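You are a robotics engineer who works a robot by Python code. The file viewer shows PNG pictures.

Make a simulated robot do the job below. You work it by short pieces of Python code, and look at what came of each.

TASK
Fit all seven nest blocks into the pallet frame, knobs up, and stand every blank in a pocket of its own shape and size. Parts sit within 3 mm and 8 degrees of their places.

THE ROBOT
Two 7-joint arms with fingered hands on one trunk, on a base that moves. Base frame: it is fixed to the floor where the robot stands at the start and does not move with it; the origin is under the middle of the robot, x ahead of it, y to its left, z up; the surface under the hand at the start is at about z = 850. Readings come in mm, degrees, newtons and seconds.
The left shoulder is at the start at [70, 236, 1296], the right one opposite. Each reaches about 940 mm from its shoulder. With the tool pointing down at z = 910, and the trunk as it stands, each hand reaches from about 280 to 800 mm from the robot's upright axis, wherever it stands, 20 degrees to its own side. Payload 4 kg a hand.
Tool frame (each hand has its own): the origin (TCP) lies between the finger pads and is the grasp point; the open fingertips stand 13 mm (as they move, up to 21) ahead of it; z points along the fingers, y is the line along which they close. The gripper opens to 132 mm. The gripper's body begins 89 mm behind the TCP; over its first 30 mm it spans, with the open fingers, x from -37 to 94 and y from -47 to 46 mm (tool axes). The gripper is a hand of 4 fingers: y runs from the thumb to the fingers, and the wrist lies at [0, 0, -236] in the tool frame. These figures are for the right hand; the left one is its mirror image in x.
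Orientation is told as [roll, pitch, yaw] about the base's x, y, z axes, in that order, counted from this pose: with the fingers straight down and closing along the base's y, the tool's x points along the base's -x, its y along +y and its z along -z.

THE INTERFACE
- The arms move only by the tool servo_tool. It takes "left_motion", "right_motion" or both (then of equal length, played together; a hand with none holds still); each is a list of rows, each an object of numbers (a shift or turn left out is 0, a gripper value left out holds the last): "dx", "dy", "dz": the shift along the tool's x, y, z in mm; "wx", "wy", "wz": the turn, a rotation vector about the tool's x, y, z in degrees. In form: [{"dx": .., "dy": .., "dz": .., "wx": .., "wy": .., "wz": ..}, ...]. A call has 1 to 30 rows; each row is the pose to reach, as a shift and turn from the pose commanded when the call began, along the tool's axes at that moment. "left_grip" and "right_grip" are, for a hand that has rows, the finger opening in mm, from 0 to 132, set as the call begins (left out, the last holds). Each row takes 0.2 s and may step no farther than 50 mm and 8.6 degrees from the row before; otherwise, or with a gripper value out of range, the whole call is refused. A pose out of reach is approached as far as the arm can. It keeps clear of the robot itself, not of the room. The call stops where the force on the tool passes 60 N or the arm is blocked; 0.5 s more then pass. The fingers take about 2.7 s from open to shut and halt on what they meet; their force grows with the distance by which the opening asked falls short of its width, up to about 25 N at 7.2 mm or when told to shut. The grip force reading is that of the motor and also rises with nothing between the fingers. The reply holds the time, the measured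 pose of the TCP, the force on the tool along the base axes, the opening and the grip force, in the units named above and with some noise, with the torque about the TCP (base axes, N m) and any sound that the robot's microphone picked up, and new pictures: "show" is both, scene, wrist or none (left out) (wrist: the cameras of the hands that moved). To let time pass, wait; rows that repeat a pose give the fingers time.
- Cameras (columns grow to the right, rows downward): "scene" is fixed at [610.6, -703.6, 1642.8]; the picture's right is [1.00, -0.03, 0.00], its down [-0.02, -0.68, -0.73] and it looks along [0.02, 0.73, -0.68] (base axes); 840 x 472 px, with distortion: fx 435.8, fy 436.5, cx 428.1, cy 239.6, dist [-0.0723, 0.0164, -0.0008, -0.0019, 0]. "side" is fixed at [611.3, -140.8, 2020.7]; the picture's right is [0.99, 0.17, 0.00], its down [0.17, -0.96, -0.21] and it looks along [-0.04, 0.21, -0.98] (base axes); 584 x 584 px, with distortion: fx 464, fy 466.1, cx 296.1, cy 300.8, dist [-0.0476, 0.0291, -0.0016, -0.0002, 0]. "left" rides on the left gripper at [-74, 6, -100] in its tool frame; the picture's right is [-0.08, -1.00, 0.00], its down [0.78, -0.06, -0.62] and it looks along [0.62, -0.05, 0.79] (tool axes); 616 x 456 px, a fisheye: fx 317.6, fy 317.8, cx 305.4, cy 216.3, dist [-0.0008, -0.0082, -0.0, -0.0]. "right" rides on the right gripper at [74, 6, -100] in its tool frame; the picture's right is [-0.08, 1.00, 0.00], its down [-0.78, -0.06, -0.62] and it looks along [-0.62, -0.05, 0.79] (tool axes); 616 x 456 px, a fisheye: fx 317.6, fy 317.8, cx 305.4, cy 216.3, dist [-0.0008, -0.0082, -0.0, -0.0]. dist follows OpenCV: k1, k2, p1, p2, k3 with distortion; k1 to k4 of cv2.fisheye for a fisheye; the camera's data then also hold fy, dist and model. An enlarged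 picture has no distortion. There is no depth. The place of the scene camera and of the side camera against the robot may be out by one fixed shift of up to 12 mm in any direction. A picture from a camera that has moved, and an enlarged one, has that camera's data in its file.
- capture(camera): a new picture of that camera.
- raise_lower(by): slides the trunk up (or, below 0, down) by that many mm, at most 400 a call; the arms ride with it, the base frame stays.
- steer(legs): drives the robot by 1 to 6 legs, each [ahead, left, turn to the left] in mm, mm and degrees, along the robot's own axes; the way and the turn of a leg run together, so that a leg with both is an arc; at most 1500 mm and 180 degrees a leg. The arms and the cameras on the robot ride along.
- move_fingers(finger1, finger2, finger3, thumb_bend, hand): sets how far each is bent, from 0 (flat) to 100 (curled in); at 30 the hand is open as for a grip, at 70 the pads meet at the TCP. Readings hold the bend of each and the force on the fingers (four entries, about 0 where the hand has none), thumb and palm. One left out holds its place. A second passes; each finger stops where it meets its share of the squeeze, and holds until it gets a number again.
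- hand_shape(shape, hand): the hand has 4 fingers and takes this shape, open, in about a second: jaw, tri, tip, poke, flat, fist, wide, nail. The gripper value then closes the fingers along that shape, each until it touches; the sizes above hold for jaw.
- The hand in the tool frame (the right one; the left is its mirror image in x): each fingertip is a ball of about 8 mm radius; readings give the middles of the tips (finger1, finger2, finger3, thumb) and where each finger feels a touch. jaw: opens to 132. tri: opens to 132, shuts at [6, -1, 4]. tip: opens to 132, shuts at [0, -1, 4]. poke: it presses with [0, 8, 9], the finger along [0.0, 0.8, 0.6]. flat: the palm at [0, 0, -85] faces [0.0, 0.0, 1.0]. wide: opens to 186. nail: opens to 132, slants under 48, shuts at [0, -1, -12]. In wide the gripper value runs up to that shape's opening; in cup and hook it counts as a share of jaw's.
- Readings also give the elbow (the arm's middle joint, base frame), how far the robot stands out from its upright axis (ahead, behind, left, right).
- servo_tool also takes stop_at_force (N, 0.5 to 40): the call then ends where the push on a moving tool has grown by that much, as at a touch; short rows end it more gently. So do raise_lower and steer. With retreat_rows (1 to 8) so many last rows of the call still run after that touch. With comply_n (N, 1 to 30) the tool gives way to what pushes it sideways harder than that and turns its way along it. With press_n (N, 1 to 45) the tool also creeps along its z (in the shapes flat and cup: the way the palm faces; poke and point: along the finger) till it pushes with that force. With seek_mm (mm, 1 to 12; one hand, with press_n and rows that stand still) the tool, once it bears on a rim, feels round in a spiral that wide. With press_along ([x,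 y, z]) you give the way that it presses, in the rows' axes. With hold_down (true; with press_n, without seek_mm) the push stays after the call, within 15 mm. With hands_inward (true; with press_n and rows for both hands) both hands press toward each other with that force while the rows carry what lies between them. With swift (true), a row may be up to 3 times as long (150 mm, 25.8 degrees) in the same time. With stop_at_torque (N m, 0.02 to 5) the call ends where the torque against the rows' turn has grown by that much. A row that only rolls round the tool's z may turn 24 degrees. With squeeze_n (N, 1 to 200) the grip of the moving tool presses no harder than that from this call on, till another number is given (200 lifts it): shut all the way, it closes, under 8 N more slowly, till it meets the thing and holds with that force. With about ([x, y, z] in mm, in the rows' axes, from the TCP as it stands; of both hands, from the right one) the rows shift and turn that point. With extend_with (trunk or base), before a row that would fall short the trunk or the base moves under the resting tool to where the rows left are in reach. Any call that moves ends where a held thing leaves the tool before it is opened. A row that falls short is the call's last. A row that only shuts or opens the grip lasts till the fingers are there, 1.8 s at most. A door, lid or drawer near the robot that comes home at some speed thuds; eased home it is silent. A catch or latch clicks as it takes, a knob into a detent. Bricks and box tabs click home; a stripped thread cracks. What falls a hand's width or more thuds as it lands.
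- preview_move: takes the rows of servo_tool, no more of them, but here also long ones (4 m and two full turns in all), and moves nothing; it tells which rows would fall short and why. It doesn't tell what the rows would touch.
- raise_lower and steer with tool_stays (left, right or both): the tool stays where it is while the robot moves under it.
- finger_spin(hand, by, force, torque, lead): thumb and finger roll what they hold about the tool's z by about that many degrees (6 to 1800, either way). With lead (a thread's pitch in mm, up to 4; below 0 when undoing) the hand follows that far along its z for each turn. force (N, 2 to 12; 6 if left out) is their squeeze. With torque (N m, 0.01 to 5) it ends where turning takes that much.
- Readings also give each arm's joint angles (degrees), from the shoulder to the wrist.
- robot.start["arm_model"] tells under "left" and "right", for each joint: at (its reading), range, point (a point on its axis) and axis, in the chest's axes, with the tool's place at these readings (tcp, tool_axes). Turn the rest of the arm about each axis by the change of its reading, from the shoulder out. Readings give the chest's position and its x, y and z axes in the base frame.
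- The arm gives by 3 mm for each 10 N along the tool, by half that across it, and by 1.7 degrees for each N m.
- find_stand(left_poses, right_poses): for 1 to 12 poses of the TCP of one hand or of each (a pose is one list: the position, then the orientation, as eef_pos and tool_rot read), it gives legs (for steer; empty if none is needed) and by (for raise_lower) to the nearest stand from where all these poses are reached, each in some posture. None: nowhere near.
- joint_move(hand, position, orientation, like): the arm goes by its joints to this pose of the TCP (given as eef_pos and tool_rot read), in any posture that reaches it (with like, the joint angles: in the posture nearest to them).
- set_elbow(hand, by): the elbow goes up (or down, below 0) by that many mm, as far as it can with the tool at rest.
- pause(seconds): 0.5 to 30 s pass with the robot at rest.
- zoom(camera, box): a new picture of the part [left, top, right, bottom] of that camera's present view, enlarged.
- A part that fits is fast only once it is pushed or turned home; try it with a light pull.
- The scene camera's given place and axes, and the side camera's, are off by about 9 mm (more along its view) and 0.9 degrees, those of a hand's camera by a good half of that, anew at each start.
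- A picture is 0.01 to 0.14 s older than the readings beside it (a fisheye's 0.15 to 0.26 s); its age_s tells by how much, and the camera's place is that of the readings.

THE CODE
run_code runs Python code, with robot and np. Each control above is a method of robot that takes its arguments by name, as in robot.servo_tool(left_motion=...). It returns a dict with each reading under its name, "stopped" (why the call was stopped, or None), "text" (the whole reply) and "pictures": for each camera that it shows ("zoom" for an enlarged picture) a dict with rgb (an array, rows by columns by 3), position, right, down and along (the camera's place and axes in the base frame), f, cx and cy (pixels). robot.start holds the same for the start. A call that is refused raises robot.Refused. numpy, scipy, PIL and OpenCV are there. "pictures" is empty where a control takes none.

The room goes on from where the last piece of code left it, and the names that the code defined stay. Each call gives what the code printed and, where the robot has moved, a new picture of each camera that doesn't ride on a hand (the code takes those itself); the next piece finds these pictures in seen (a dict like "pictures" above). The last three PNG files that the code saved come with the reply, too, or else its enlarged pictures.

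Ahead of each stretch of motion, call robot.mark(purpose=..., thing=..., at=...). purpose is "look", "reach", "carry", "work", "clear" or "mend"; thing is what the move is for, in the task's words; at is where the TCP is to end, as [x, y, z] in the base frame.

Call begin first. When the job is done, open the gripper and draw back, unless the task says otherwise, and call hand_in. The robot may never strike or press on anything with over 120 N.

Request:
begin()

```text
The code runs in /workdir/runs/start0.
t: 0.0
left_eef_pos: [423.5, 236.2, 1182.7]
left_tool_rot: [0.0, 0.0, 0.0]
left_ft_force: [0.2, -0.3, 0.8]
left_moment: [0.0, 0.01, 0.0]
left_grip_width: 132.0
left_grip_force: 0.1
left_shape: jaw
left_bend: [30.0, 30.0, 30.0, 30.0]
left_finger forces: [0.0, 0.1, 0.0, 0.0, 0.1, 0.1]
left_fingertips: [[-23.6, 73.4, 5.0], [-0.6, 74.3, 5.0], [22.4, 74.2, 4.7], [0.6, -77.1, 4.3]]
left_joint angles: [-17.9, 145.8, 34.9, 125.0, -56.5, 42.4, -104.8]
left_elbow: [186.3, 412.1, 1569.3]
right_eef_pos: [449.1, -182.5, 1175.0]
right_tool_rot: [0.0, 0.1, 0.0]
right_ft_force: [-0.6, -0.9, -0.6]
right_moment: [0.0, 0.01, 0.02]
right_grip_width: 131.9
right_grip_force: 0.1
right_shape: jaw
right_bend: [30.0, 30.0, 30.0, 30.0]
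right_finger forces: [0.0, 0.0, 0.1, 0.1, 0.1, 0.1]
right_fingertips: [[23.4, 73.3, 5.3], [0.3, 75.0, 4.4], [-22.6, 74.1, 5.6], [-0.7, -75.2, 3.7]]
right_joint angles: [-33.2, 146.5, 53.1, 118.8, -67.2, 39.0, 78.0]
right_elbow: [251.1, -407.4, 1537.2]
trunk travel left (down, up): [-775.0, 165.0]
robot x, y, heading: [-3.1, 0.5, -0.1]
stands out: [524.0, 288.0, 497.0, 486.0]
chest position: [3.8, 0.9, 1295.9]
chest axes: [[1.0, 0.0, -0.0028], [0.0, 1.0, -0.0002], [0.0028, 0.0002, 1.0]]
at 0 s; pictures: scene, side
```

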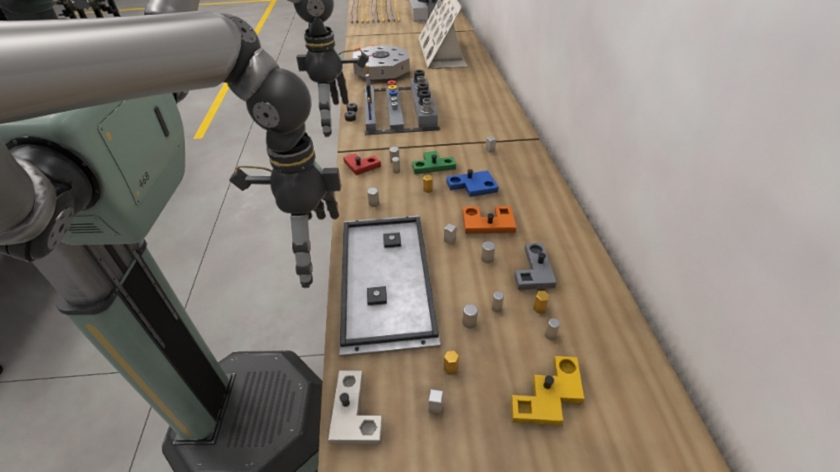

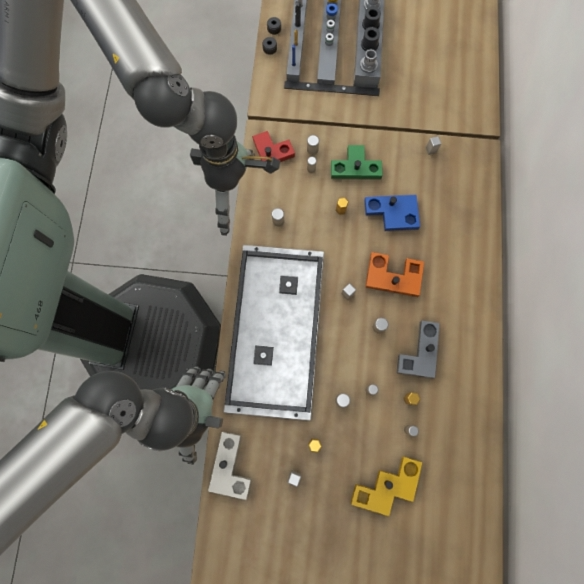

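```python
import numpy as np, cv2, os
from PIL import Image
print(robot.start.keys())
for k,v in robot.start['pictures'].items():
    print(k, {a:(b if a!='rgb' else b.shape) for a,b in v.items()})
print(robot.start['arm_model'])
z=robot.zoom(camera='side', box=[200,230,350,430])
print(z.keys(), z['text'])
p=z['pictures']['zoom']
print({a:(b if a!='rgb' else b.shape) for a,b in p.items()})
```

```text
dict_keys(['stopped', 'text', 't', 'left_eef_pos', 'left_tool_rot', 'left_ft_force', 'left_moment', 'left_grip_width', 'left_grip_force', 'left_shape', 'left_bend', 'left_finger forces', 'left_fingertips', 'left_joint angles', 'left_elbow', 'right_eef_pos', 'right_tool_rot', 'right_ft_force', 'right_moment', 'right_grip_width', 'right_grip_force', 'right_shape', 'right_bend', 'right_finger forces', 'right_fingertips', 'right_joint angles', 'right_elbow', 'trunk travel left (down, up)', 'robot x, y, heading', 'stands out', 'chest position', 'chest axes', 'pictures', 'arm_model'])
scene {'position': array([ 610.6, -703.6, 1642.8]), 'right': array([ 0.9996, -0.0295,  0.    ]), 'down': array([-0.0201, -0.6824, -0.7307]), 'along': array([ 0.0215,  0.7303, -0.6827]), 'f': 435.8, 'cx': 428.1, 'cy': 239.6, 'fy': 436.5, 'dist': array([-0.0723,  0.0164, -0.0008, -0.0019,  0.    ]), 'model': 'radial', 'age_s': 0.105, 'rgb': (472, 840, 3)}
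right {'position': array([ 375.1, -178.2, 1276.6]), 'right': array([ 7.680e-02,  9.971e-01, -2.000e-04]), 'down': array([ 0.7854, -0.0603,  0.616 ]), 'along': array([ 0.6142, -0.0475, -0.7877]), 'f': 317.6, 'cx': 305.4, 'cy': 216.3, 'fy': 317.8, 'dist': array([-0.0008, -0.0082, -0.    , -0.    ]), 'model': 'fisheye', 'age_s': 0.171, 'rgb': (456, 616, 3)}
left {'position': array([ 497.4,  241.4, 1281.4]), 'right': array([ 7.72e-02, -9.97e-01, -7.00e-04]), 'down': array([-0.7848, -0.0612,  0.6166]), 'along': array([-0.6148, -0.0471, -0.7872]), 'f': 317.6, 'cx': 305.4, 'cy': 216.3, 'fy': 317.8, 'dist': array([-0.0008, -0.0082, -0.    , -0.    ]), 'model': 'fisheye', 'age_s': 0.173, 'rgb': (456, 616, 3)}
side {'position': array([ 611.3, -140.8, 2020.7]), 'right': array([0.9855, 0.1697, 0.    ]), 'down': array([ 0.1658, -0.9631, -0.2121]), 'along': array([-0.036 ,  0.209 , -0.9773]), 'f': 464.0, 'cx': 296.1, 'cy': 300.8, 'fy': 466.1, 'dist': array([-0.0476,  0.0291, -0.0016, -0.0002,  0.    ]), 'model': 'radial', 'age_s': 0.135, 'rgb': (584, 584, 3)}
{'left': {'at': [-17.85, 145.77, 34.93, 125.04, -56.47, 42.42, -104.77], 'range': [[-66.0, 170.0], [-23.0, 147.0], [-147.0, 147.0], [2.0, 144.0], [-84.0, 84.0], [-115.0, 115.0], [-172.0, 172.0]], 'point': [[66.4, 162.0, 0.5], [66.4, 235.3, 0.5], [92.6, 293.9, 82.6], [181.2, 415.8, 276.0], [364.7, 222.6, 183.7], [416.2, 236.2, 126.0], [416.5, 236.2, 71.0]], 'axis': [[0.0, -1.0, -0.0002], [0.9527, 0.0001, -0.3039], [-0.2513, -0.5624, -0.7878], [0.4054, 0.6779, -0.6133], [-0.7104, -0.1886, -0.678], [-0.2557, 0.9668, -0.001], [-0.0048, -0.0002, 1.0]], 'slides': [False, False, False, False, False, False, False], 'tcp': [417.3, 236.2, -110.3], 'tool_axes': [[-1.0, -0.0007, -0.0048], [-0.0007, 1.0, 0.0002], [0.0048, 0.0002, -1.0]]}, 'right':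 {'at': [-33.24, 146.46, 53.11, 118.83, -67.16, 38.97, 77.96], 'range': [[-66.0, 170.0], [-23.0, 147.0], [-147.0, 147.0], [2.0, 144.0], [-84.0, 84.0], [-115.0, 115.0], [-172.0, 172.0]], 'point': [[66.4, -162.5, 0.4], [66.4, -235.7, 0.4], [113.8, -293.3, 73.2], [247.8, -406.7, 244.3], [392.7, -173.6, 180.3], [441.3, -183.9, 119.5], [441.5, -183.8, 64.5]], 'axis': [[0.0, -1.0, -0.0002], [-0.8379, -0.0001, 0.5458], [0.455, -0.5526, 0.6983], [-0.4891, 0.5003, 0.7145], [0.7574, -0.1626, 0.6323], [0.2088, 0.978, 0.0014], [0.0047, 0.0004, -1.0]], 'slides': [False, False, False, False, False, False, False], 'tcp': [442.4, -183.8, -116.8], 'tool_axes': [[-1.0, 0.0001, -0.0047], [0.0001, 1.0, 0.0004], [0.0047, 0.0004, -1.0]]}}
dict_keys(['stopped', 'text', '2.92 times; it has an f, cx and cy of its own', 'pictures']) 2.92 times; it has an f, cx and cy of its own
{'position': array([ 611.3, -140.8, 2020.7]), 'right': array([0.9855, 0.1697, 0.    ]), 'down': array([ 0.1658, -0.9631, -0.2121]), 'along': array([-0.036 ,  0.209 , -0.9773]), 'f': 1353.9, 'cx': 353.8, 'cy': 206.1, 'age_s': 0.135, 'rgb': (584, 584, 3)}
at 0 s; pictures: 002_zoom.png
```

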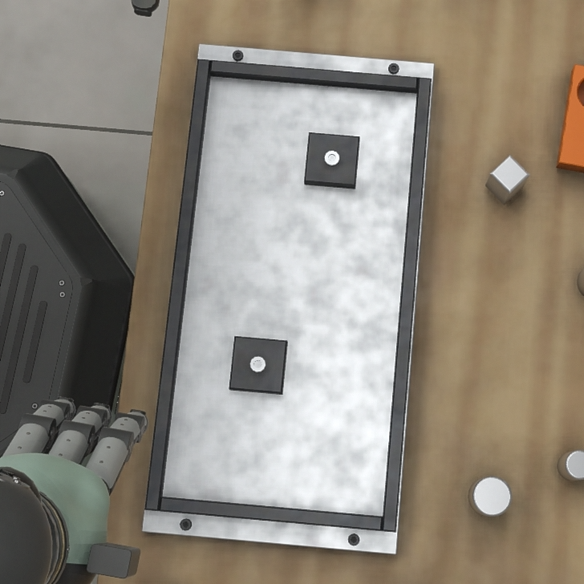

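```python
import pickle
def zoom(cam, box):
    return robot.zoom(camera=cam, box=[float(b) for b in box])['pictures']['zoom']
def proj(p, P):
    P=np.asarray(P,float); d=P-p['position']
    x=d@p['right']; y=d@p['down']; z=d@p['along']
    a=x/z; b=y/z
    m=p.get('model')
    if m=='radial':
        k1,k2,p1,p2,k3=p['dist']; r2=a*a+b*b; s=1+k1*r2+k2*r2**2+k3*r2**3
        a,b=a*s+2*p1*a*b+p2*(r2+2*a*a), b*s+p1*(r2+2*b*b)+2*p2*a*b
    elif m=='fisheye':
        r=np.sqrt(x*x+y*y)+1e-9; th=np.arctan2(r,z); k=p['dist']
        td=th*(1+k[0]*th**2+k[1]*th**4+k[2]*th**6+k[3]*th**8)
        a=x/r*td; b=y/r*td
    return np.stack([p['f']*a+p['cx'], p.get('fy',p['f'])*b+p['cy']],-1)
def ray(p, uv):
    uv=np.asarray(uv,float)
    K=np.array([[p['f'],0,p['cx']],[0,p.get('fy',p['f']),p['cy']],[0,0,1]])
    m=p.get('model')
    q=uv.reshape(-1,1,2)
    if m=='radial': n=cv2.undistortPoints(q,K,np.array(p['dist'],float))
    elif m=='fisheye': n=cv2.fisheye.undistortPoints(q,K,np.array(p['dist'],float))
    else: n=cv2.undistortPoints(q,K,None)
    n=n.reshape(uv.shape)
    d=n[...,0:1]*p['right']+n[...,1:2]*p['down']+p['along']
    return d/np.linalg.norm(d,axis=-1,keepdims=True)
def onplane(p,uv,z):
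    d=ray(p,uv); t=(z-p['position'][2])/d[...,2]
    return p['position']+d*t[...,None] if d.ndim>1 else p['position']+d*t
side_z=[]
for top in range(110,540,70):
    for left in range(195,470,70):
        side_z.append(zoom('side',[left,top,left+97,min(top+97,584)]))
scene_z=[]
for top in range(120,440,60):
    for left in range(310,600,100):
        scene_z.append(zoom('scene',[left,top,left+140,min(top+79,472)]))
print(len(side_z),len(scene_z), side_z[0]['rgb'].shape, scene_z[0]['rgb'].shape, side_z[0]['f'], scene_z[0]['f'])
def mosaic(ps, x0,x1,y0,y1,z,s):
    xs=np.arange(x0,x1,1/s); ys=np.arange(y1,y0,-1/s)
    X,Y=np.meshgrid(xs,ys); P=np.stack([X,Y,np.full_like(X,z)],-1)
    acc=np.zeros(X.shape+(3,)); W=np.zeros(X.shape)
    for p in ps:
        uv=proj(p,P).astype(np.float32); h,w=p['rgb'].shape[:2]
        wt=np.clip(np.minimum(np.minimum(uv[...,0],w-1-uv[...,0]),np.minimum(uv[...,1],h-1-uv[...,1])),0,40)
        if wt.max()<=0: continue
        im=cv2.remap(np.ascontiguousarray(p['rgb']),uv[...,0],uv[...,1],cv2.INTER_CUBIC)
        acc+=im*wt[...,None]; W+=wt
    return (acc/np.maximum(W,1e-6)[...,None]).clip(0,255).astype(np.uint8)
def grid(im,x0,x1,y0,y1,s,step=50):
    im=im.copy()
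    for x in range(int(np.ceil(x0/step)*step),int(x1),step):
        u=int(round((x-x0)*s)); cv2.line(im,(u,0),(u,8),(255,0,0),1); cv2.putText(im,str(x),(u+2,18),0,0.4,(255,0,0),1)
    for y in range(int(np.ceil(y0/step)*step),int(y1),step):
        v=int(round((y1-y)*s)); cv2.line(im,(0,v),(8,v),(255,0,0),1); cv2.putText(im,str(y),(10,v+4),0,0.4,(255,0,0),1)
    return im
def save(im,name): Image.fromarray(im).save(name)
save(grid(mosaic(side_z,350,1000,0,560,865,1.8),350,1000,0,560,1.8),'m1.png')
save(grid(mosaic(side_z,350,1000,-480,80,865,1.8),350,1000,-480,80,1.8),'m2.png')
save(grid(mosaic(scene_z,350,1000,-480,560,865,1.2),350,1000,-480,560,1.2),'m3.png')
```

```text
28 18 (584, 584, 3) (475, 840, 3) 2772.8 2588.3
at 0 s; pictures: m1.png, m2.png, m3.png
```

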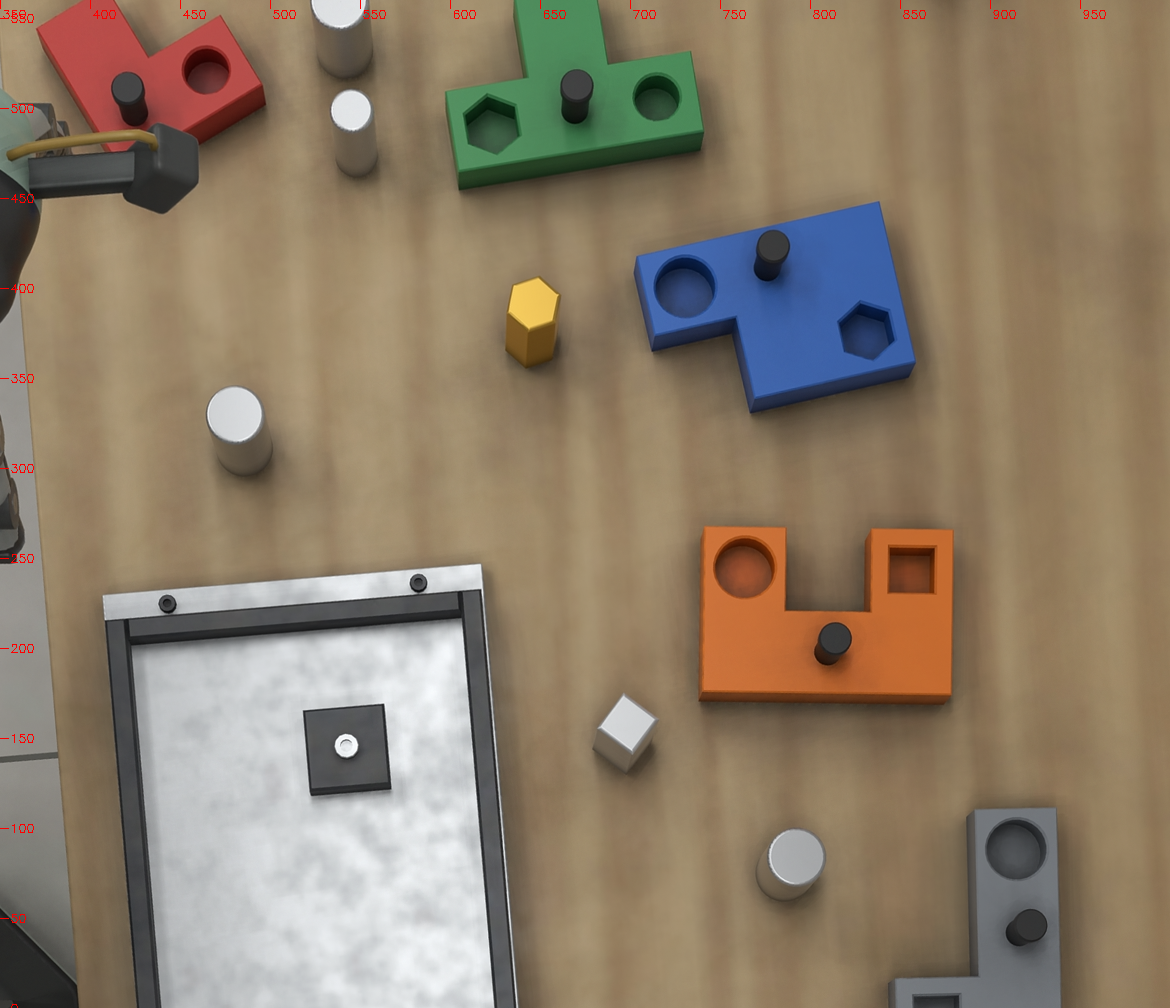

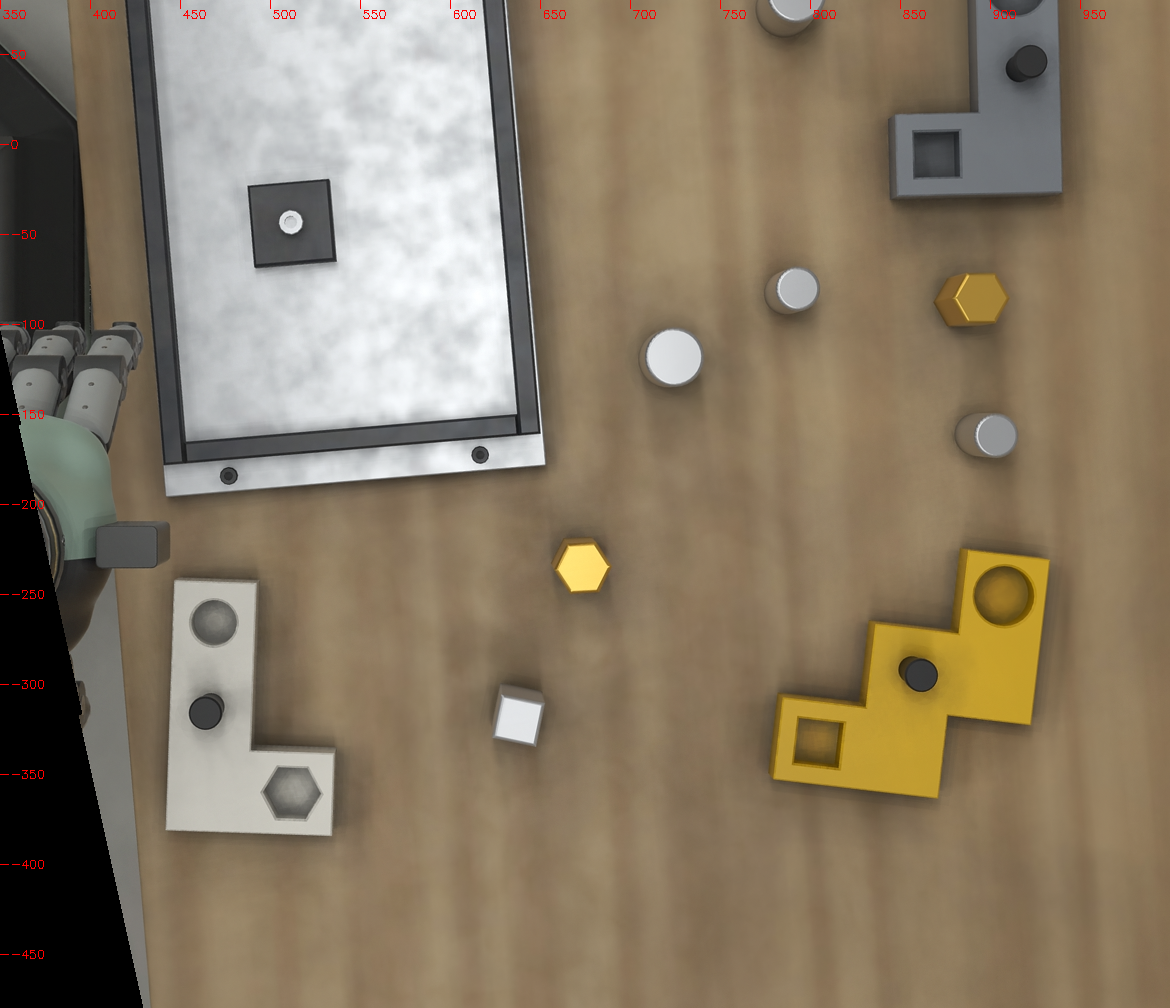

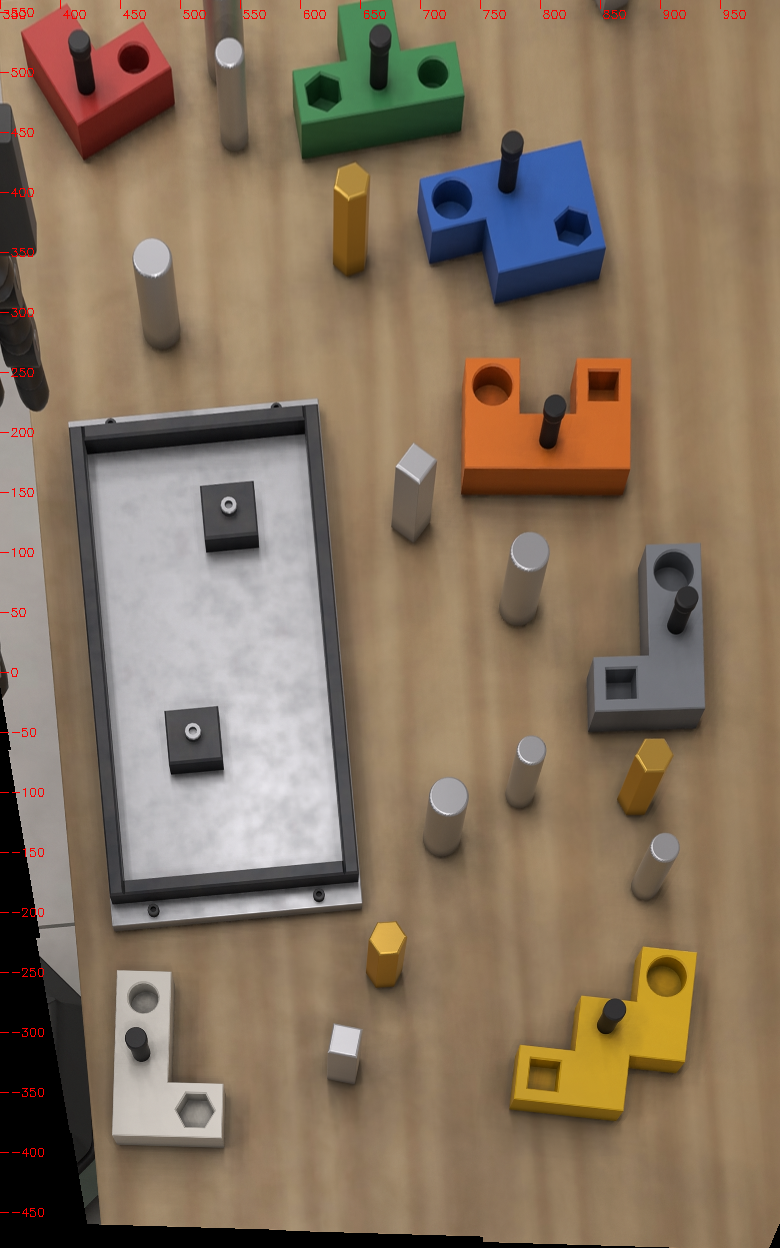

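```python
save(grid(mosaic(side_z,350,1000,380,700,865,1.8),350,1000,380,700,1.8),'m1.png')
L0=robot.capture(camera='left')['pictures']['left']; R0=robot.capture(camera='right')['pictures']['right']
save(np.hstack([L0['rgb'],R0['rgb']]),'m2.png')
save(grid(mosaic(scene_z,350,1000,280,760,865,1.8),350,1000,280,760,1.8),'m3.png')
```

```text
at 0 s; pictures: m1.png, m2.png, m3.png
```

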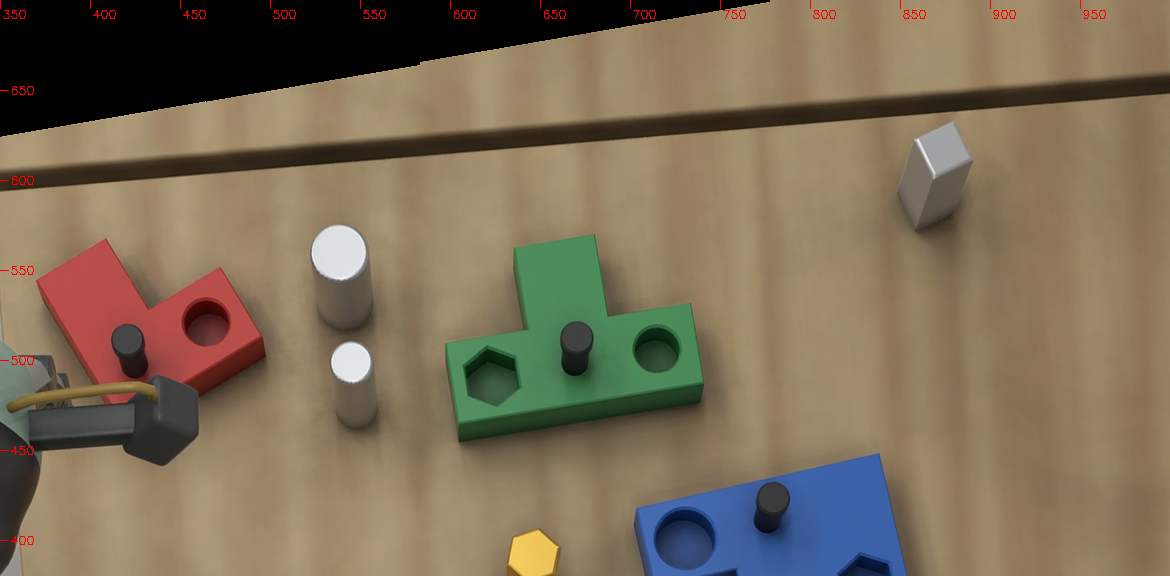

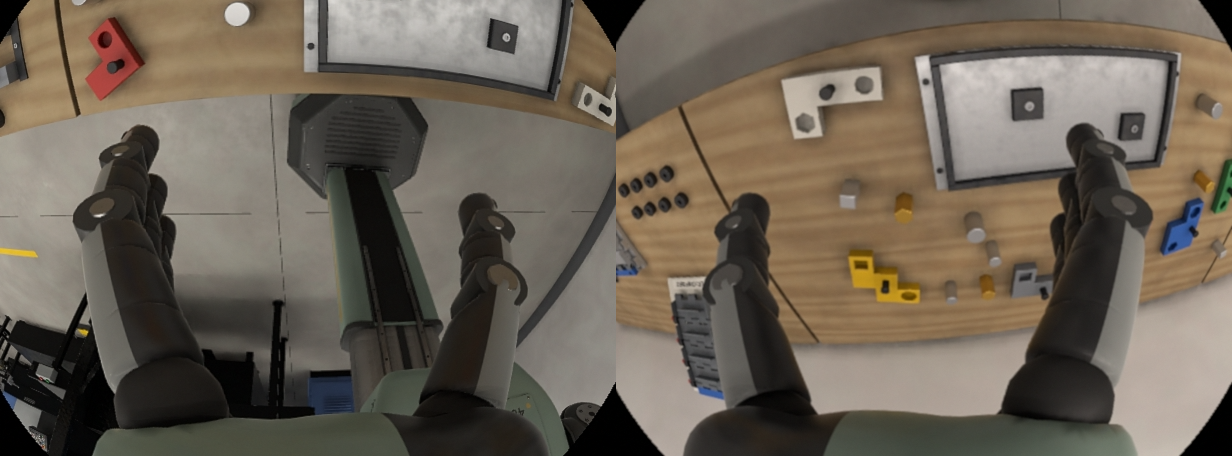

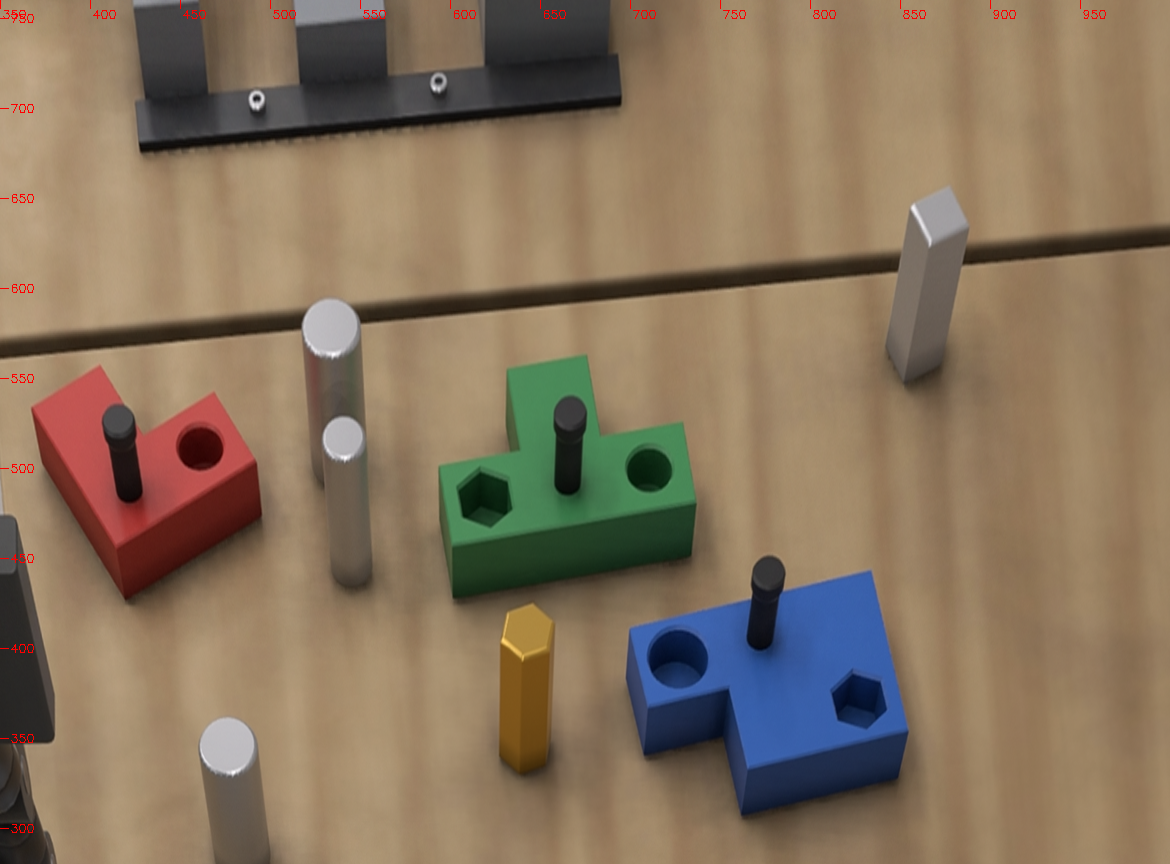

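```python
# cells as they lie now (i along x, j along y); knob cell first
SH={
'red':   dict(cells=[(0,0),(1,0),(0,1)], pk={(1,0):'rs'}),
'green': dict(cells=[(0,0),(-1,0),(1,0),(0,1)], pk={(-1,0):'hex',(1,0):'rs'}),
'blue':  dict(cells=[(0,0),(-1,0),(1,0),(0,-1),(1,-1)], pk={(-1,0):'rl',(1,-1):'hex'}),
'orange':dict(cells=[(0,0),(-1,0),(1,0),(-1,1),(1,1)], pk={(-1,1):'rl',(1,1):'sq'}),
'gray':  dict(cells=[(0,0),(0,1),(0,-1),(-1,-1)], pk={(0,1):'rl',(-1,-1):'sq'}),
'yellow':dict(cells=[(0,0),(1,0),(1,1),(0,-1),(-1,-1)], pk={(1,1):'rl',(-1,-1):'sq'}),
'white': dict(cells=[(0,0),(0,1),(0,-1),(1,-1)], pk={(0,1):'rs',(1,-1):'hex'}),
}
def rotc(c,k):
    i,j=c
    for _ in range(k%4): i,j=-j,i
    return (i,j)
free={(i,j) for i in range(4) for j in range(8)}-{(2,6),(1,2)}
sols=[]
def solve(free,left,cur):
    if not left: sols.append(dict(cur)); return
    t=min(free,key=lambda c:(c[1],c[0]))
    for n in left:
        for k in range(4):
            cs=[rotc(c,k) for c in SH[n]['cells']]
            for a in cs:
                o=(t[0]-a[0],t[1]-a[1]); s={(c[0]+o[0],c[1]+o[1]) for c in cs}
                if s<=free:
                    cur[n]=(o,k); solve(free-s,[m for m in left if m!=n],cur); del cur[n]
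solve(free,list(SH),{})
print(len(sols))
for s in sols:
    print(s)
    G=[['##']*4 for _ in range(8)]
    for n,(o,k) in s.items():
        for c in SH[n]['cells']:
            r=rotc(c,k); G[r[1]+o[1]][r[0]+o[0]]=n[:3]+(':'+SH[n]['pk'][c] if c in SH[n]['pk'] else (':K' if c==(0,0) else ''))
    for row in G[::-1]: print(' '.join('%-8s'%g for g in row))
right_z=[zoom('right',[l,t,l+154,t+114]) for t in (30,120,210) for l in (140,260,380,460)]
left_z=[zoom('left',[l,t,l+154,t+114]) for t in (0,) for l in (50,170,290,410,462)]
print([ (p['f'],p['cx'],p['cy'],p['rgb'].shape,p['along']) for p in right_z[:4]])
save(grid(mosaic(right_z,350,1000,-480,560,865,1.2),350,1000,-480,560,1.2),'m1.png')
save(grid(mosaic(left_z,350,700,-480,600,865,1.2),350,700,-480,600,1.2),'m2.png')
save(zoom('scene',[130,280,400,472])['rgb'],'m3.png')
```

```text
1
{'white': ((0, 1), 0), 'gray': ((3, 1), 0), 'orange': ((2, 2), 1), 'yellow': ((1, 4), 2), 'green': ((3, 4), 1), 'blue': ((0, 6), 1), 'red': ((3, 7), 2)}
blu      blu:hex  red:rs   red:K   
blu:K    blu      ##       red     
blu:rl   yel      yel:sq   gre:rs  
yel      yel:K    gre      gre:K   
yel:rl   ora:sq   ora      gre:hex 
whi:rs   ##       ora:K    gra:rl  
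whi:K    ora:rl   ora      gra:K   
whi      whi:hex  gra:sq   gra     
[(978.5, 651.7, 787.9, (616, 616, 3), array([ 0.6142, -0.0475, -0.7877])), (1078.8, 176.2, 810.1, (616, 616, 3), array([ 0.6142, -0.0475, -0.7877])), (763.8, -186.2, 724.5, (616, 616, 3), array([ 0.6142, -0.0475, -0.7877])), (325.6, -82.4, 698.0, (616, 616, 3), array([ 0.6142, -0.0475, -0.7877]))]
at 0 s; pictures: m1.png, m2.png, m3.png
```

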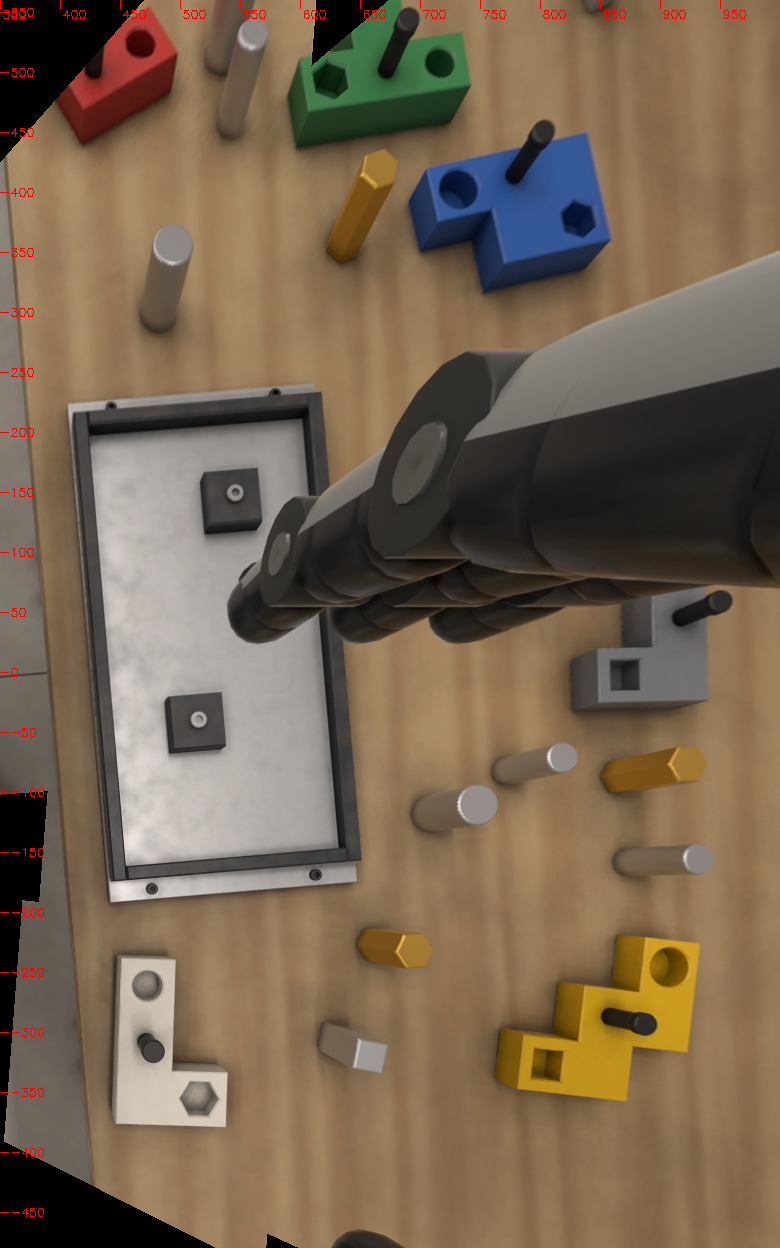

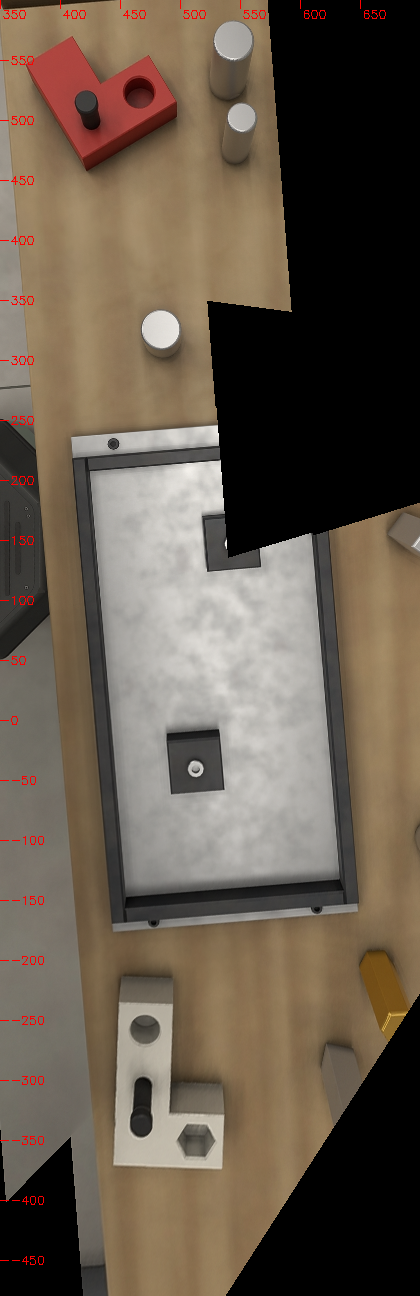

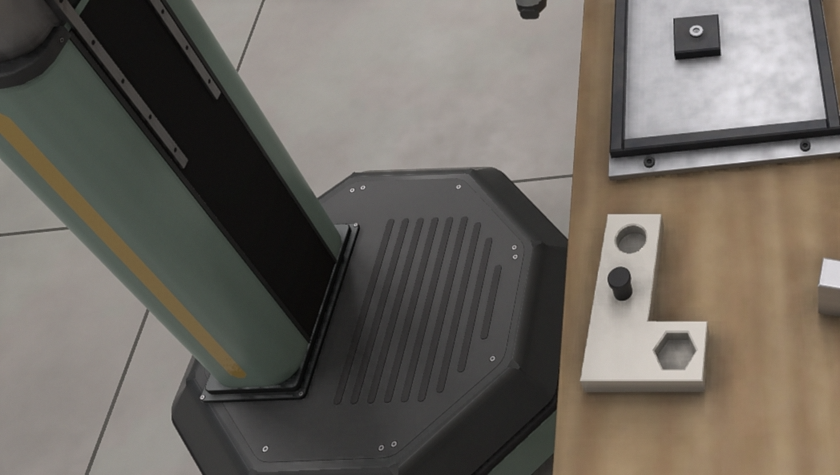

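```python
a=zoom('right',[0,0,230,160]); b=zoom('right',[200,0,420,100]); c=zoom('right',[400,0,616,130])
save(np.hstack([a['rgb'],b['rgb'],c['rgb']]),'m1.png')
save(cv2.resize(R0['rgb'],None,fx=2,fy=2,interpolation=cv2.INTER_CUBIC),'m2.png')
save(zoom('scene',[250,0,480,200])['rgb'],'m3.png')
for h,P in [('left',[915,42,915]),('left',[865,588,900]),('right',[915,42,915]),('right',[895,-162,900]),('right',[858,-293,915]),('left',[810,200,915])]:
    r=robot.find_stand(**{h+'_poses':[P+[0,0,0]]}); print(h,P,r['text'])
```

```text
left [915, 42, 915] legs: [[300.0, -150.0, 0.0]]
by: 0.0
left [865, 588, 900] legs: [[300.0, 150.0, 0.0]]
by: 0.0
right [915, 42, 915] legs: [[300.0, 225.0, 0.0]]
by: 0.0
right [895, -162, 900] legs: [[300.0, 0.0, 0.0]]
by: 0.0
right [858, -293, 915] legs: [[225.0, 0.0, 0.0]]
by: -100.0
left [810, 200, 915] legs: [[225.0, 0.0, 0.0]]
by: 0.0
at 0 s; pictures: scene, side, m1.png, m2.png, m3.png
```

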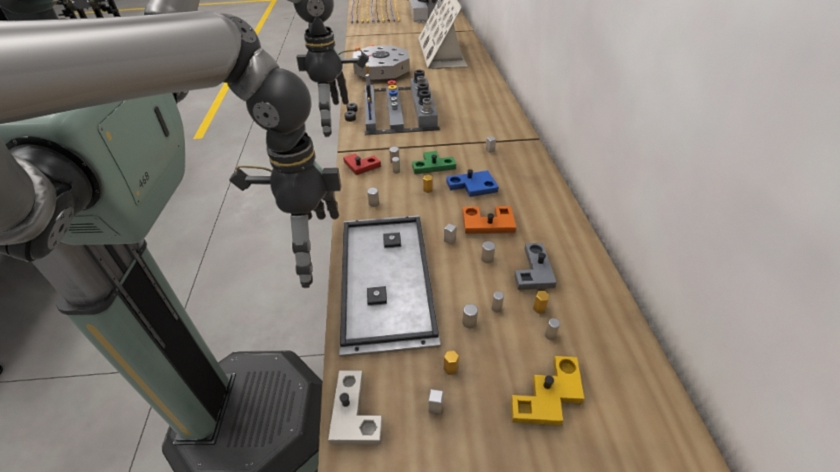

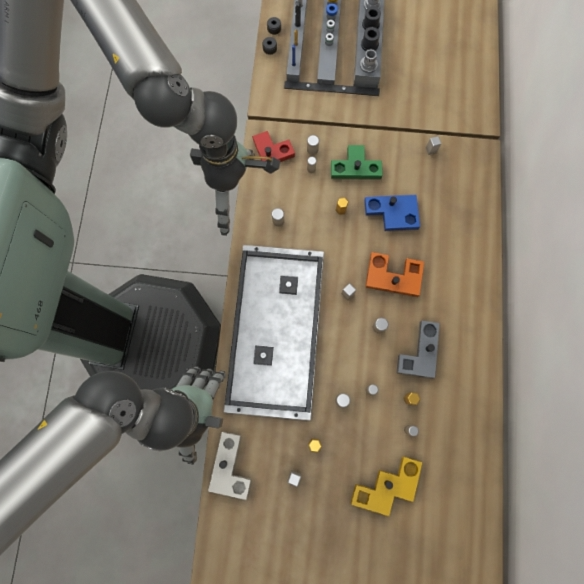

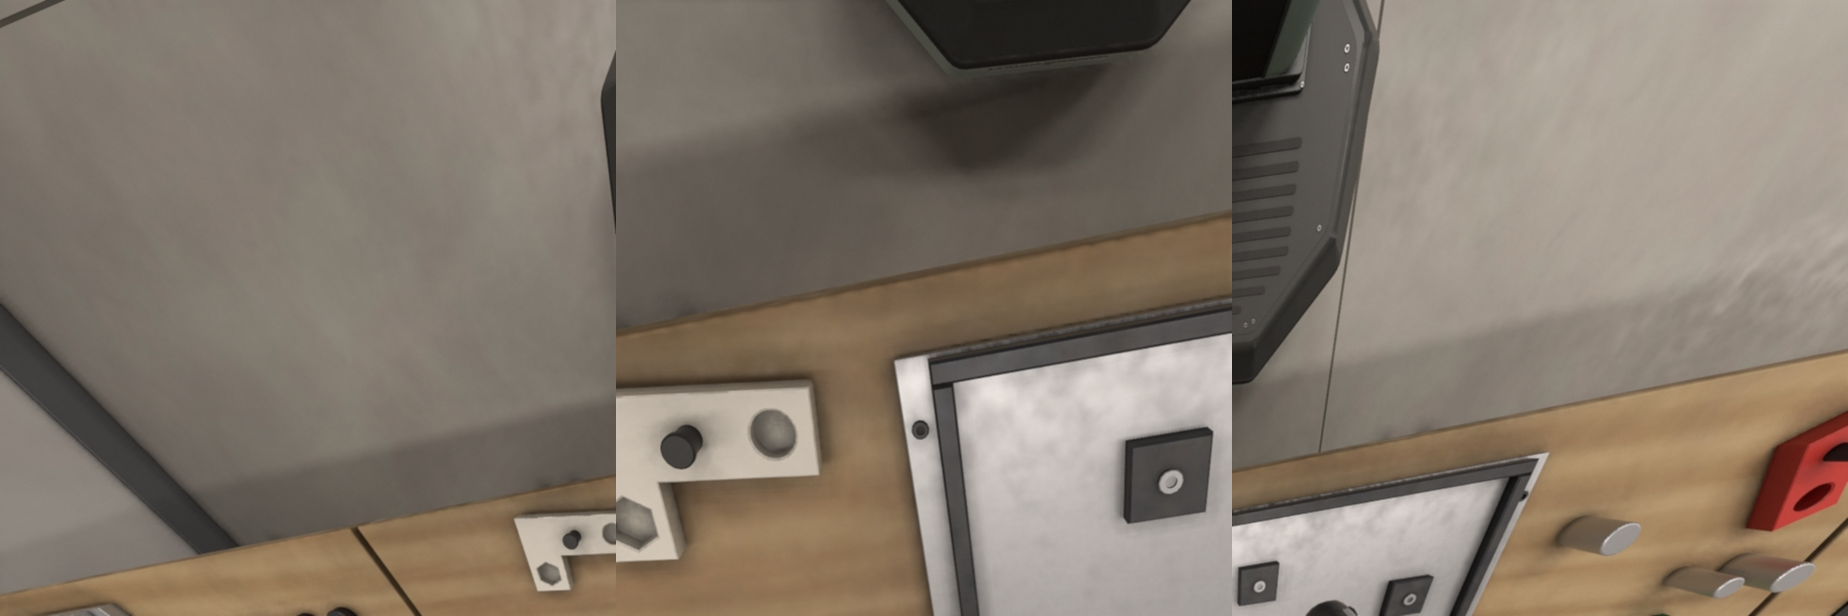

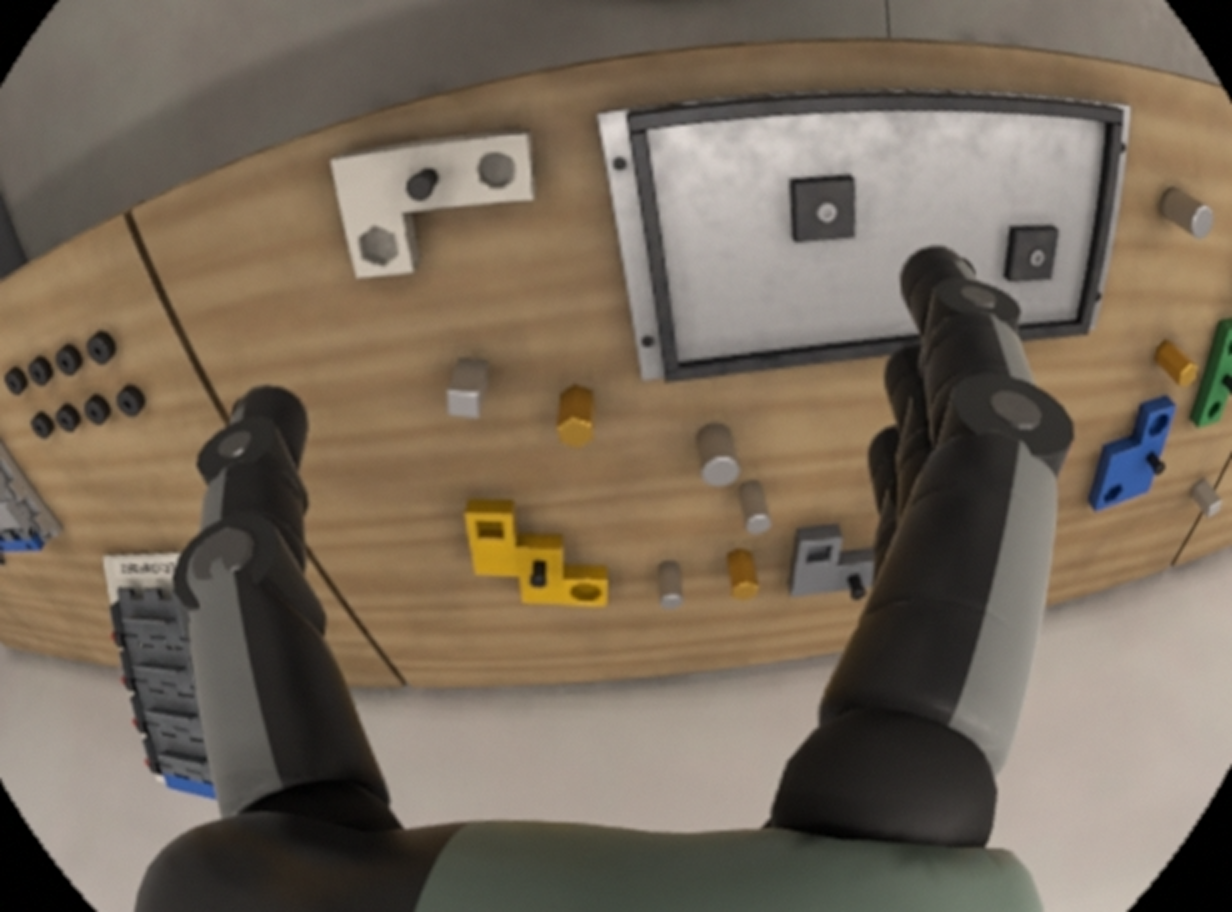

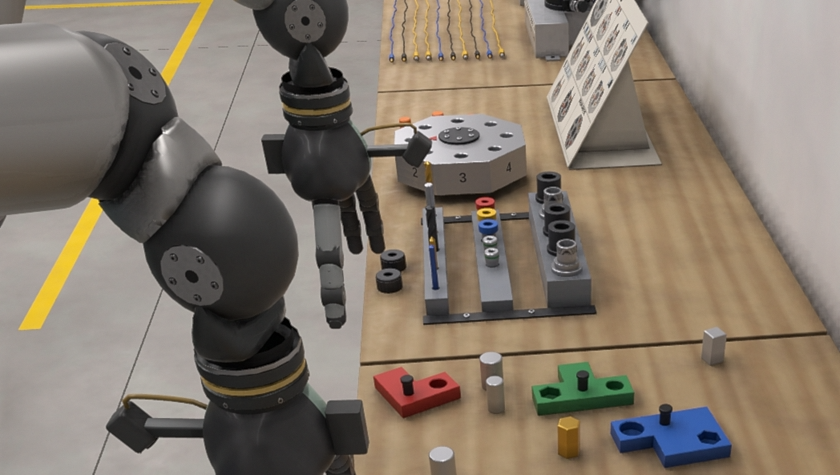

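```python
for i in range(5):
    r=robot.capture(camera='right'); p=r['pictures']['right']; print(p['position'],p['along'],p['right'],list(r.keys()) if i==0 else '')
print([tuple(p['position']) for p in right_z[:4]])
from scipy.optimize import least_squares
from scipy.spatial.transform import Rotation as Rot
S0=robot.start['pictures']
def mm(u,v,s,y1): return [350+u/s,y1-v/s,865.]
obs={}
obs['side']={**{k:mm(*v,1.8,560) for k,v in dict(pA=(346,745),o0=(704,527),o1=(953,530),o2=(951,694),o3=(702,691),b0=(637,256),b1=(879,202),b2=(914,362),b3=(751,398),g0=(446,92),g1=(691,51),g2=(703,131),g3=(458,171),r0=(37,29),r1=(220,15),r2=(263,85)).items()},
 **{k:mm(*v,1.8,80) for k,v in dict(pB=(290,222),w0=(174,581),w1=(257,584),w2=(166,829),w3=(332,835),w4=(334,753),y0=(968,549),y1=(1049,560),y2=(1031,724),y3=(938,797),y4=(775,779)).items()}}
obs['scene']={k:mm(*v,1.2,560) for k,v in dict(pA=(229,505),pB=(193,731),w0=(117,971),w1=(171,972),w2=(113,1135),w3=(223,1138),w4=(224,1084),y0=(644,947),y1=(697,953),y2=(686,1062),y3=(624,1109),y4=(513,1100),o0=(465,359),o1=(631,359),o2=(629,468),o3=(464,467),b0=(420,179),b1=(581,141),b2=(605,246),b3=(497,271),g0=(293,71),g1=(456,43),g2=(464,97),g3=(302,124),r0=(22,33),r1=(143,22),r2=(171,68)).items()}
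obs['right']={k:mm(*v,1.2,560) for k,v in dict(pA=(235,492),pB=(198,719),w0=(121,958),w1=(176,961),w2=(116,1123),w3=(226,1127),w4=(227,1072),y0=(645,936),y1=(699,943),y2=(687,1052),y3=(626,1101),y4=(517,1090),b0=(426,169),b1=(586,133),b2=(610,239),b3=(502,262),g0=(299,60),g1=(461,33),g2=(470,86),g3=(308,114),r1=(149,8),r2=(177,55)).items()}
obs['left']={k:mm(*v,1.2,600) for k,v in dict(pB=(195,769),w0=(119,1003),w1=(173,1005),w2=(114,1165),w3=(223,1168),w4=(223,1113),r0=(26,65),r1=(149,55),r2=(177,102)).items()}
def camR(p):
    R=np.stack([p['right'],p['down'],p['along']],1); U,_,Vt=np.linalg.svd(R); return U@Vt
def corr(p,e):
    # e: shift (mm) and turn (deg) in the camera's own axes
    R=camR(p); R2=R@Rot.from_rotvec(np.radians(e[3:6])).as_matrix()
    q=dict(p); q['position']=p['position']+R@np.asarray(e[:3]); q['right'],q['down'],q['along']=R2[:,0],R2[:,1],R2[:,2]; return q
cams=['side','scene','right','left']; names=list(obs['side'])
ref={'side':side_z[0],'scene':scene_z[0],'right':right_z[0],'left':left_z[0]}
def un(x):
    E={c:x[6*i:6*i+6] for i,c in enumerate(cams)}; zb,zp=x[24:26]
    P={n:np.r_[x[26+2*i:28+2*i],zp if n[0]=='p' else zb] for i,n in enumerate(names)}; return E,P
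def res(x):
    E,P=un(x); r=[]
    for c in cams:
        q=corr(ref[c],E[c]); R0_=camR(ref[c])
        for n,w in obs[c].items():
            d=camR(q)@(R0_.T@(np.array(w)-ref[c]['position'])); t=(P[n][2]-q['position'][2])/d[2]
            r+=list(((q['position']+t*d)-P[n])[:2]/0.6)
        s=(6,0.6) if c in('side','scene') else (3,0.35)
        r+=list(E[c][:3]/s[0])+list(E[c][3:]/s[1])
    return np.array(r)
x0=np.r_[np.zeros(24),872,875,np.concatenate([obs['side'][n][:2] for n in names])]
o=least_squares(res,x0); E0,P0=un(o.x); print(np.sqrt(np.mean(o.fun**2)))
np.set_printoptions(precision=2,suppress=True,linewidth=160)
for c in cams: print(c,E0[c])
for n in names: print(n,P0[n])
```

```text
[ 375.1 -178.2 1276.6] [ 0.6142 -0.0475 -0.7877] [ 7.680e-02  9.971e-01 -2.000e-04] ['stopped', 'text', 'taken', 'pictures']
[ 375.1 -178.2 1276.6] [ 0.6142 -0.0475 -0.7877] [ 7.680e-02  9.971e-01 -2.000e-04] 
[ 375.1 -178.2 1276.6] [ 0.6142 -0.0475 -0.7877] [ 7.680e-02  9.971e-01 -2.000e-04] 
[ 375.1 -178.2 1276.6] [ 0.6142 -0.0475 -0.7877] [ 7.680e-02  9.971e-01 -2.000e-04] 
[ 375.1 -178.2 1276.6] [ 0.6142 -0.0475 -0.7877] [ 7.680e-02  9.971e-01 -2.000e-04] 
[(np.float64(375.1), np.float64(-178.2), np.float64(1276.6)), (np.float64(375.1), np.float64(-178.2), np.float64(1276.6)), (np.float64(375.1), np.float64(-178.2), np.float64(1276.6)), (np.float64(375.1), np.float64(-178.2), np.float64(1276.6))]
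0.5515331252122259
side [-0.89  2.27  3.88  0.09  0.21 -0.02]
scene [ 4.43 -5.84  2.4  -0.05  0.04  0.36]
right [-2.42 -0.62 -0.65 -0.17 -0.08  0.1 ]
left [-1.32  0.03 -0.33  0.25  0.34  0.27]
pA [546.08 145.64 866.69]
o0 [743.91 266.84 865.06]
o1 [882.12 265.37 865.06]
o2 [880.49 174.48 865.06]
o3 [742.7  176.36 865.06]
b0 [707.04 417.2  865.06]
b1 [841.27 447.42 865.06]
b2 [860.9  359.09 865.06]
b3 [770.53 339.33 865.06]
g0 [601.23 508.13 865.06]
g1 [737.07 530.67 865.06]
g2 [743.91 486.11 865.06]
g3 [608.35 463.76 865.06]
r0 [374.74 542.56 865.06]
r1 [476.16 550.78 865.06]
r2 [499.54 511.97 865.06]
pB [514.94 -42.83 866.69]
w0 [ 450.68 -241.41  865.06]
w1 [ 496.27 -243.27  865.06]
w2 [ 446.36 -378.75  865.06]
w3 [ 538.24 -382.11  865.06]
w4 [ 539.01 -336.31  865.06]
y0 [ 890.06 -224.23  865.06]
y1 [ 934.84 -230.04  865.06]
y2 [ 924.88 -320.98  865.06]
y3 [ 873.31 -360.99  865.06]
y4 [ 781.9  -351.75  865.06]
at 0 s; pictures: none, as the robot has not moved
```

```python
def zoom_at(cam,P,half):
    p=robot.capture(camera=cam)['pictures'][cam]; u,v=proj(p,P)
    h,w=p['rgb'].shape[:2]; hw=half*(w/h if cam=='scene' else 1)
    return zoom(cam,[max(0,u-hw),max(0,v-half),min(w,u+hw),min(h,v+half)])
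a=zoom_at('right',[495,-340,865],50); b=zoom_at('right',[660,-275,875],45); c=zoom_at('left',[450,515,875],38)
save(np.hstack([a['rgb'],b['rgb'],c['rgb']]),'m1.png')
a=zoom_at('scene',[560,-330,865],40); b=zoom_at('scene',[860,-250,875],50)
save(np.hstack([a['rgb'],b['rgb']]),'m2.png')
a=zoom_at('right',[470,-110,865],50); b=zoom_at('scene',[520,160,865],40)
save(np.hstack([a['rgb'][:475],b['rgb']]),'m3.png')
```

```text
at 0 s; pictures: m1.png, m2.png, m3.png
```

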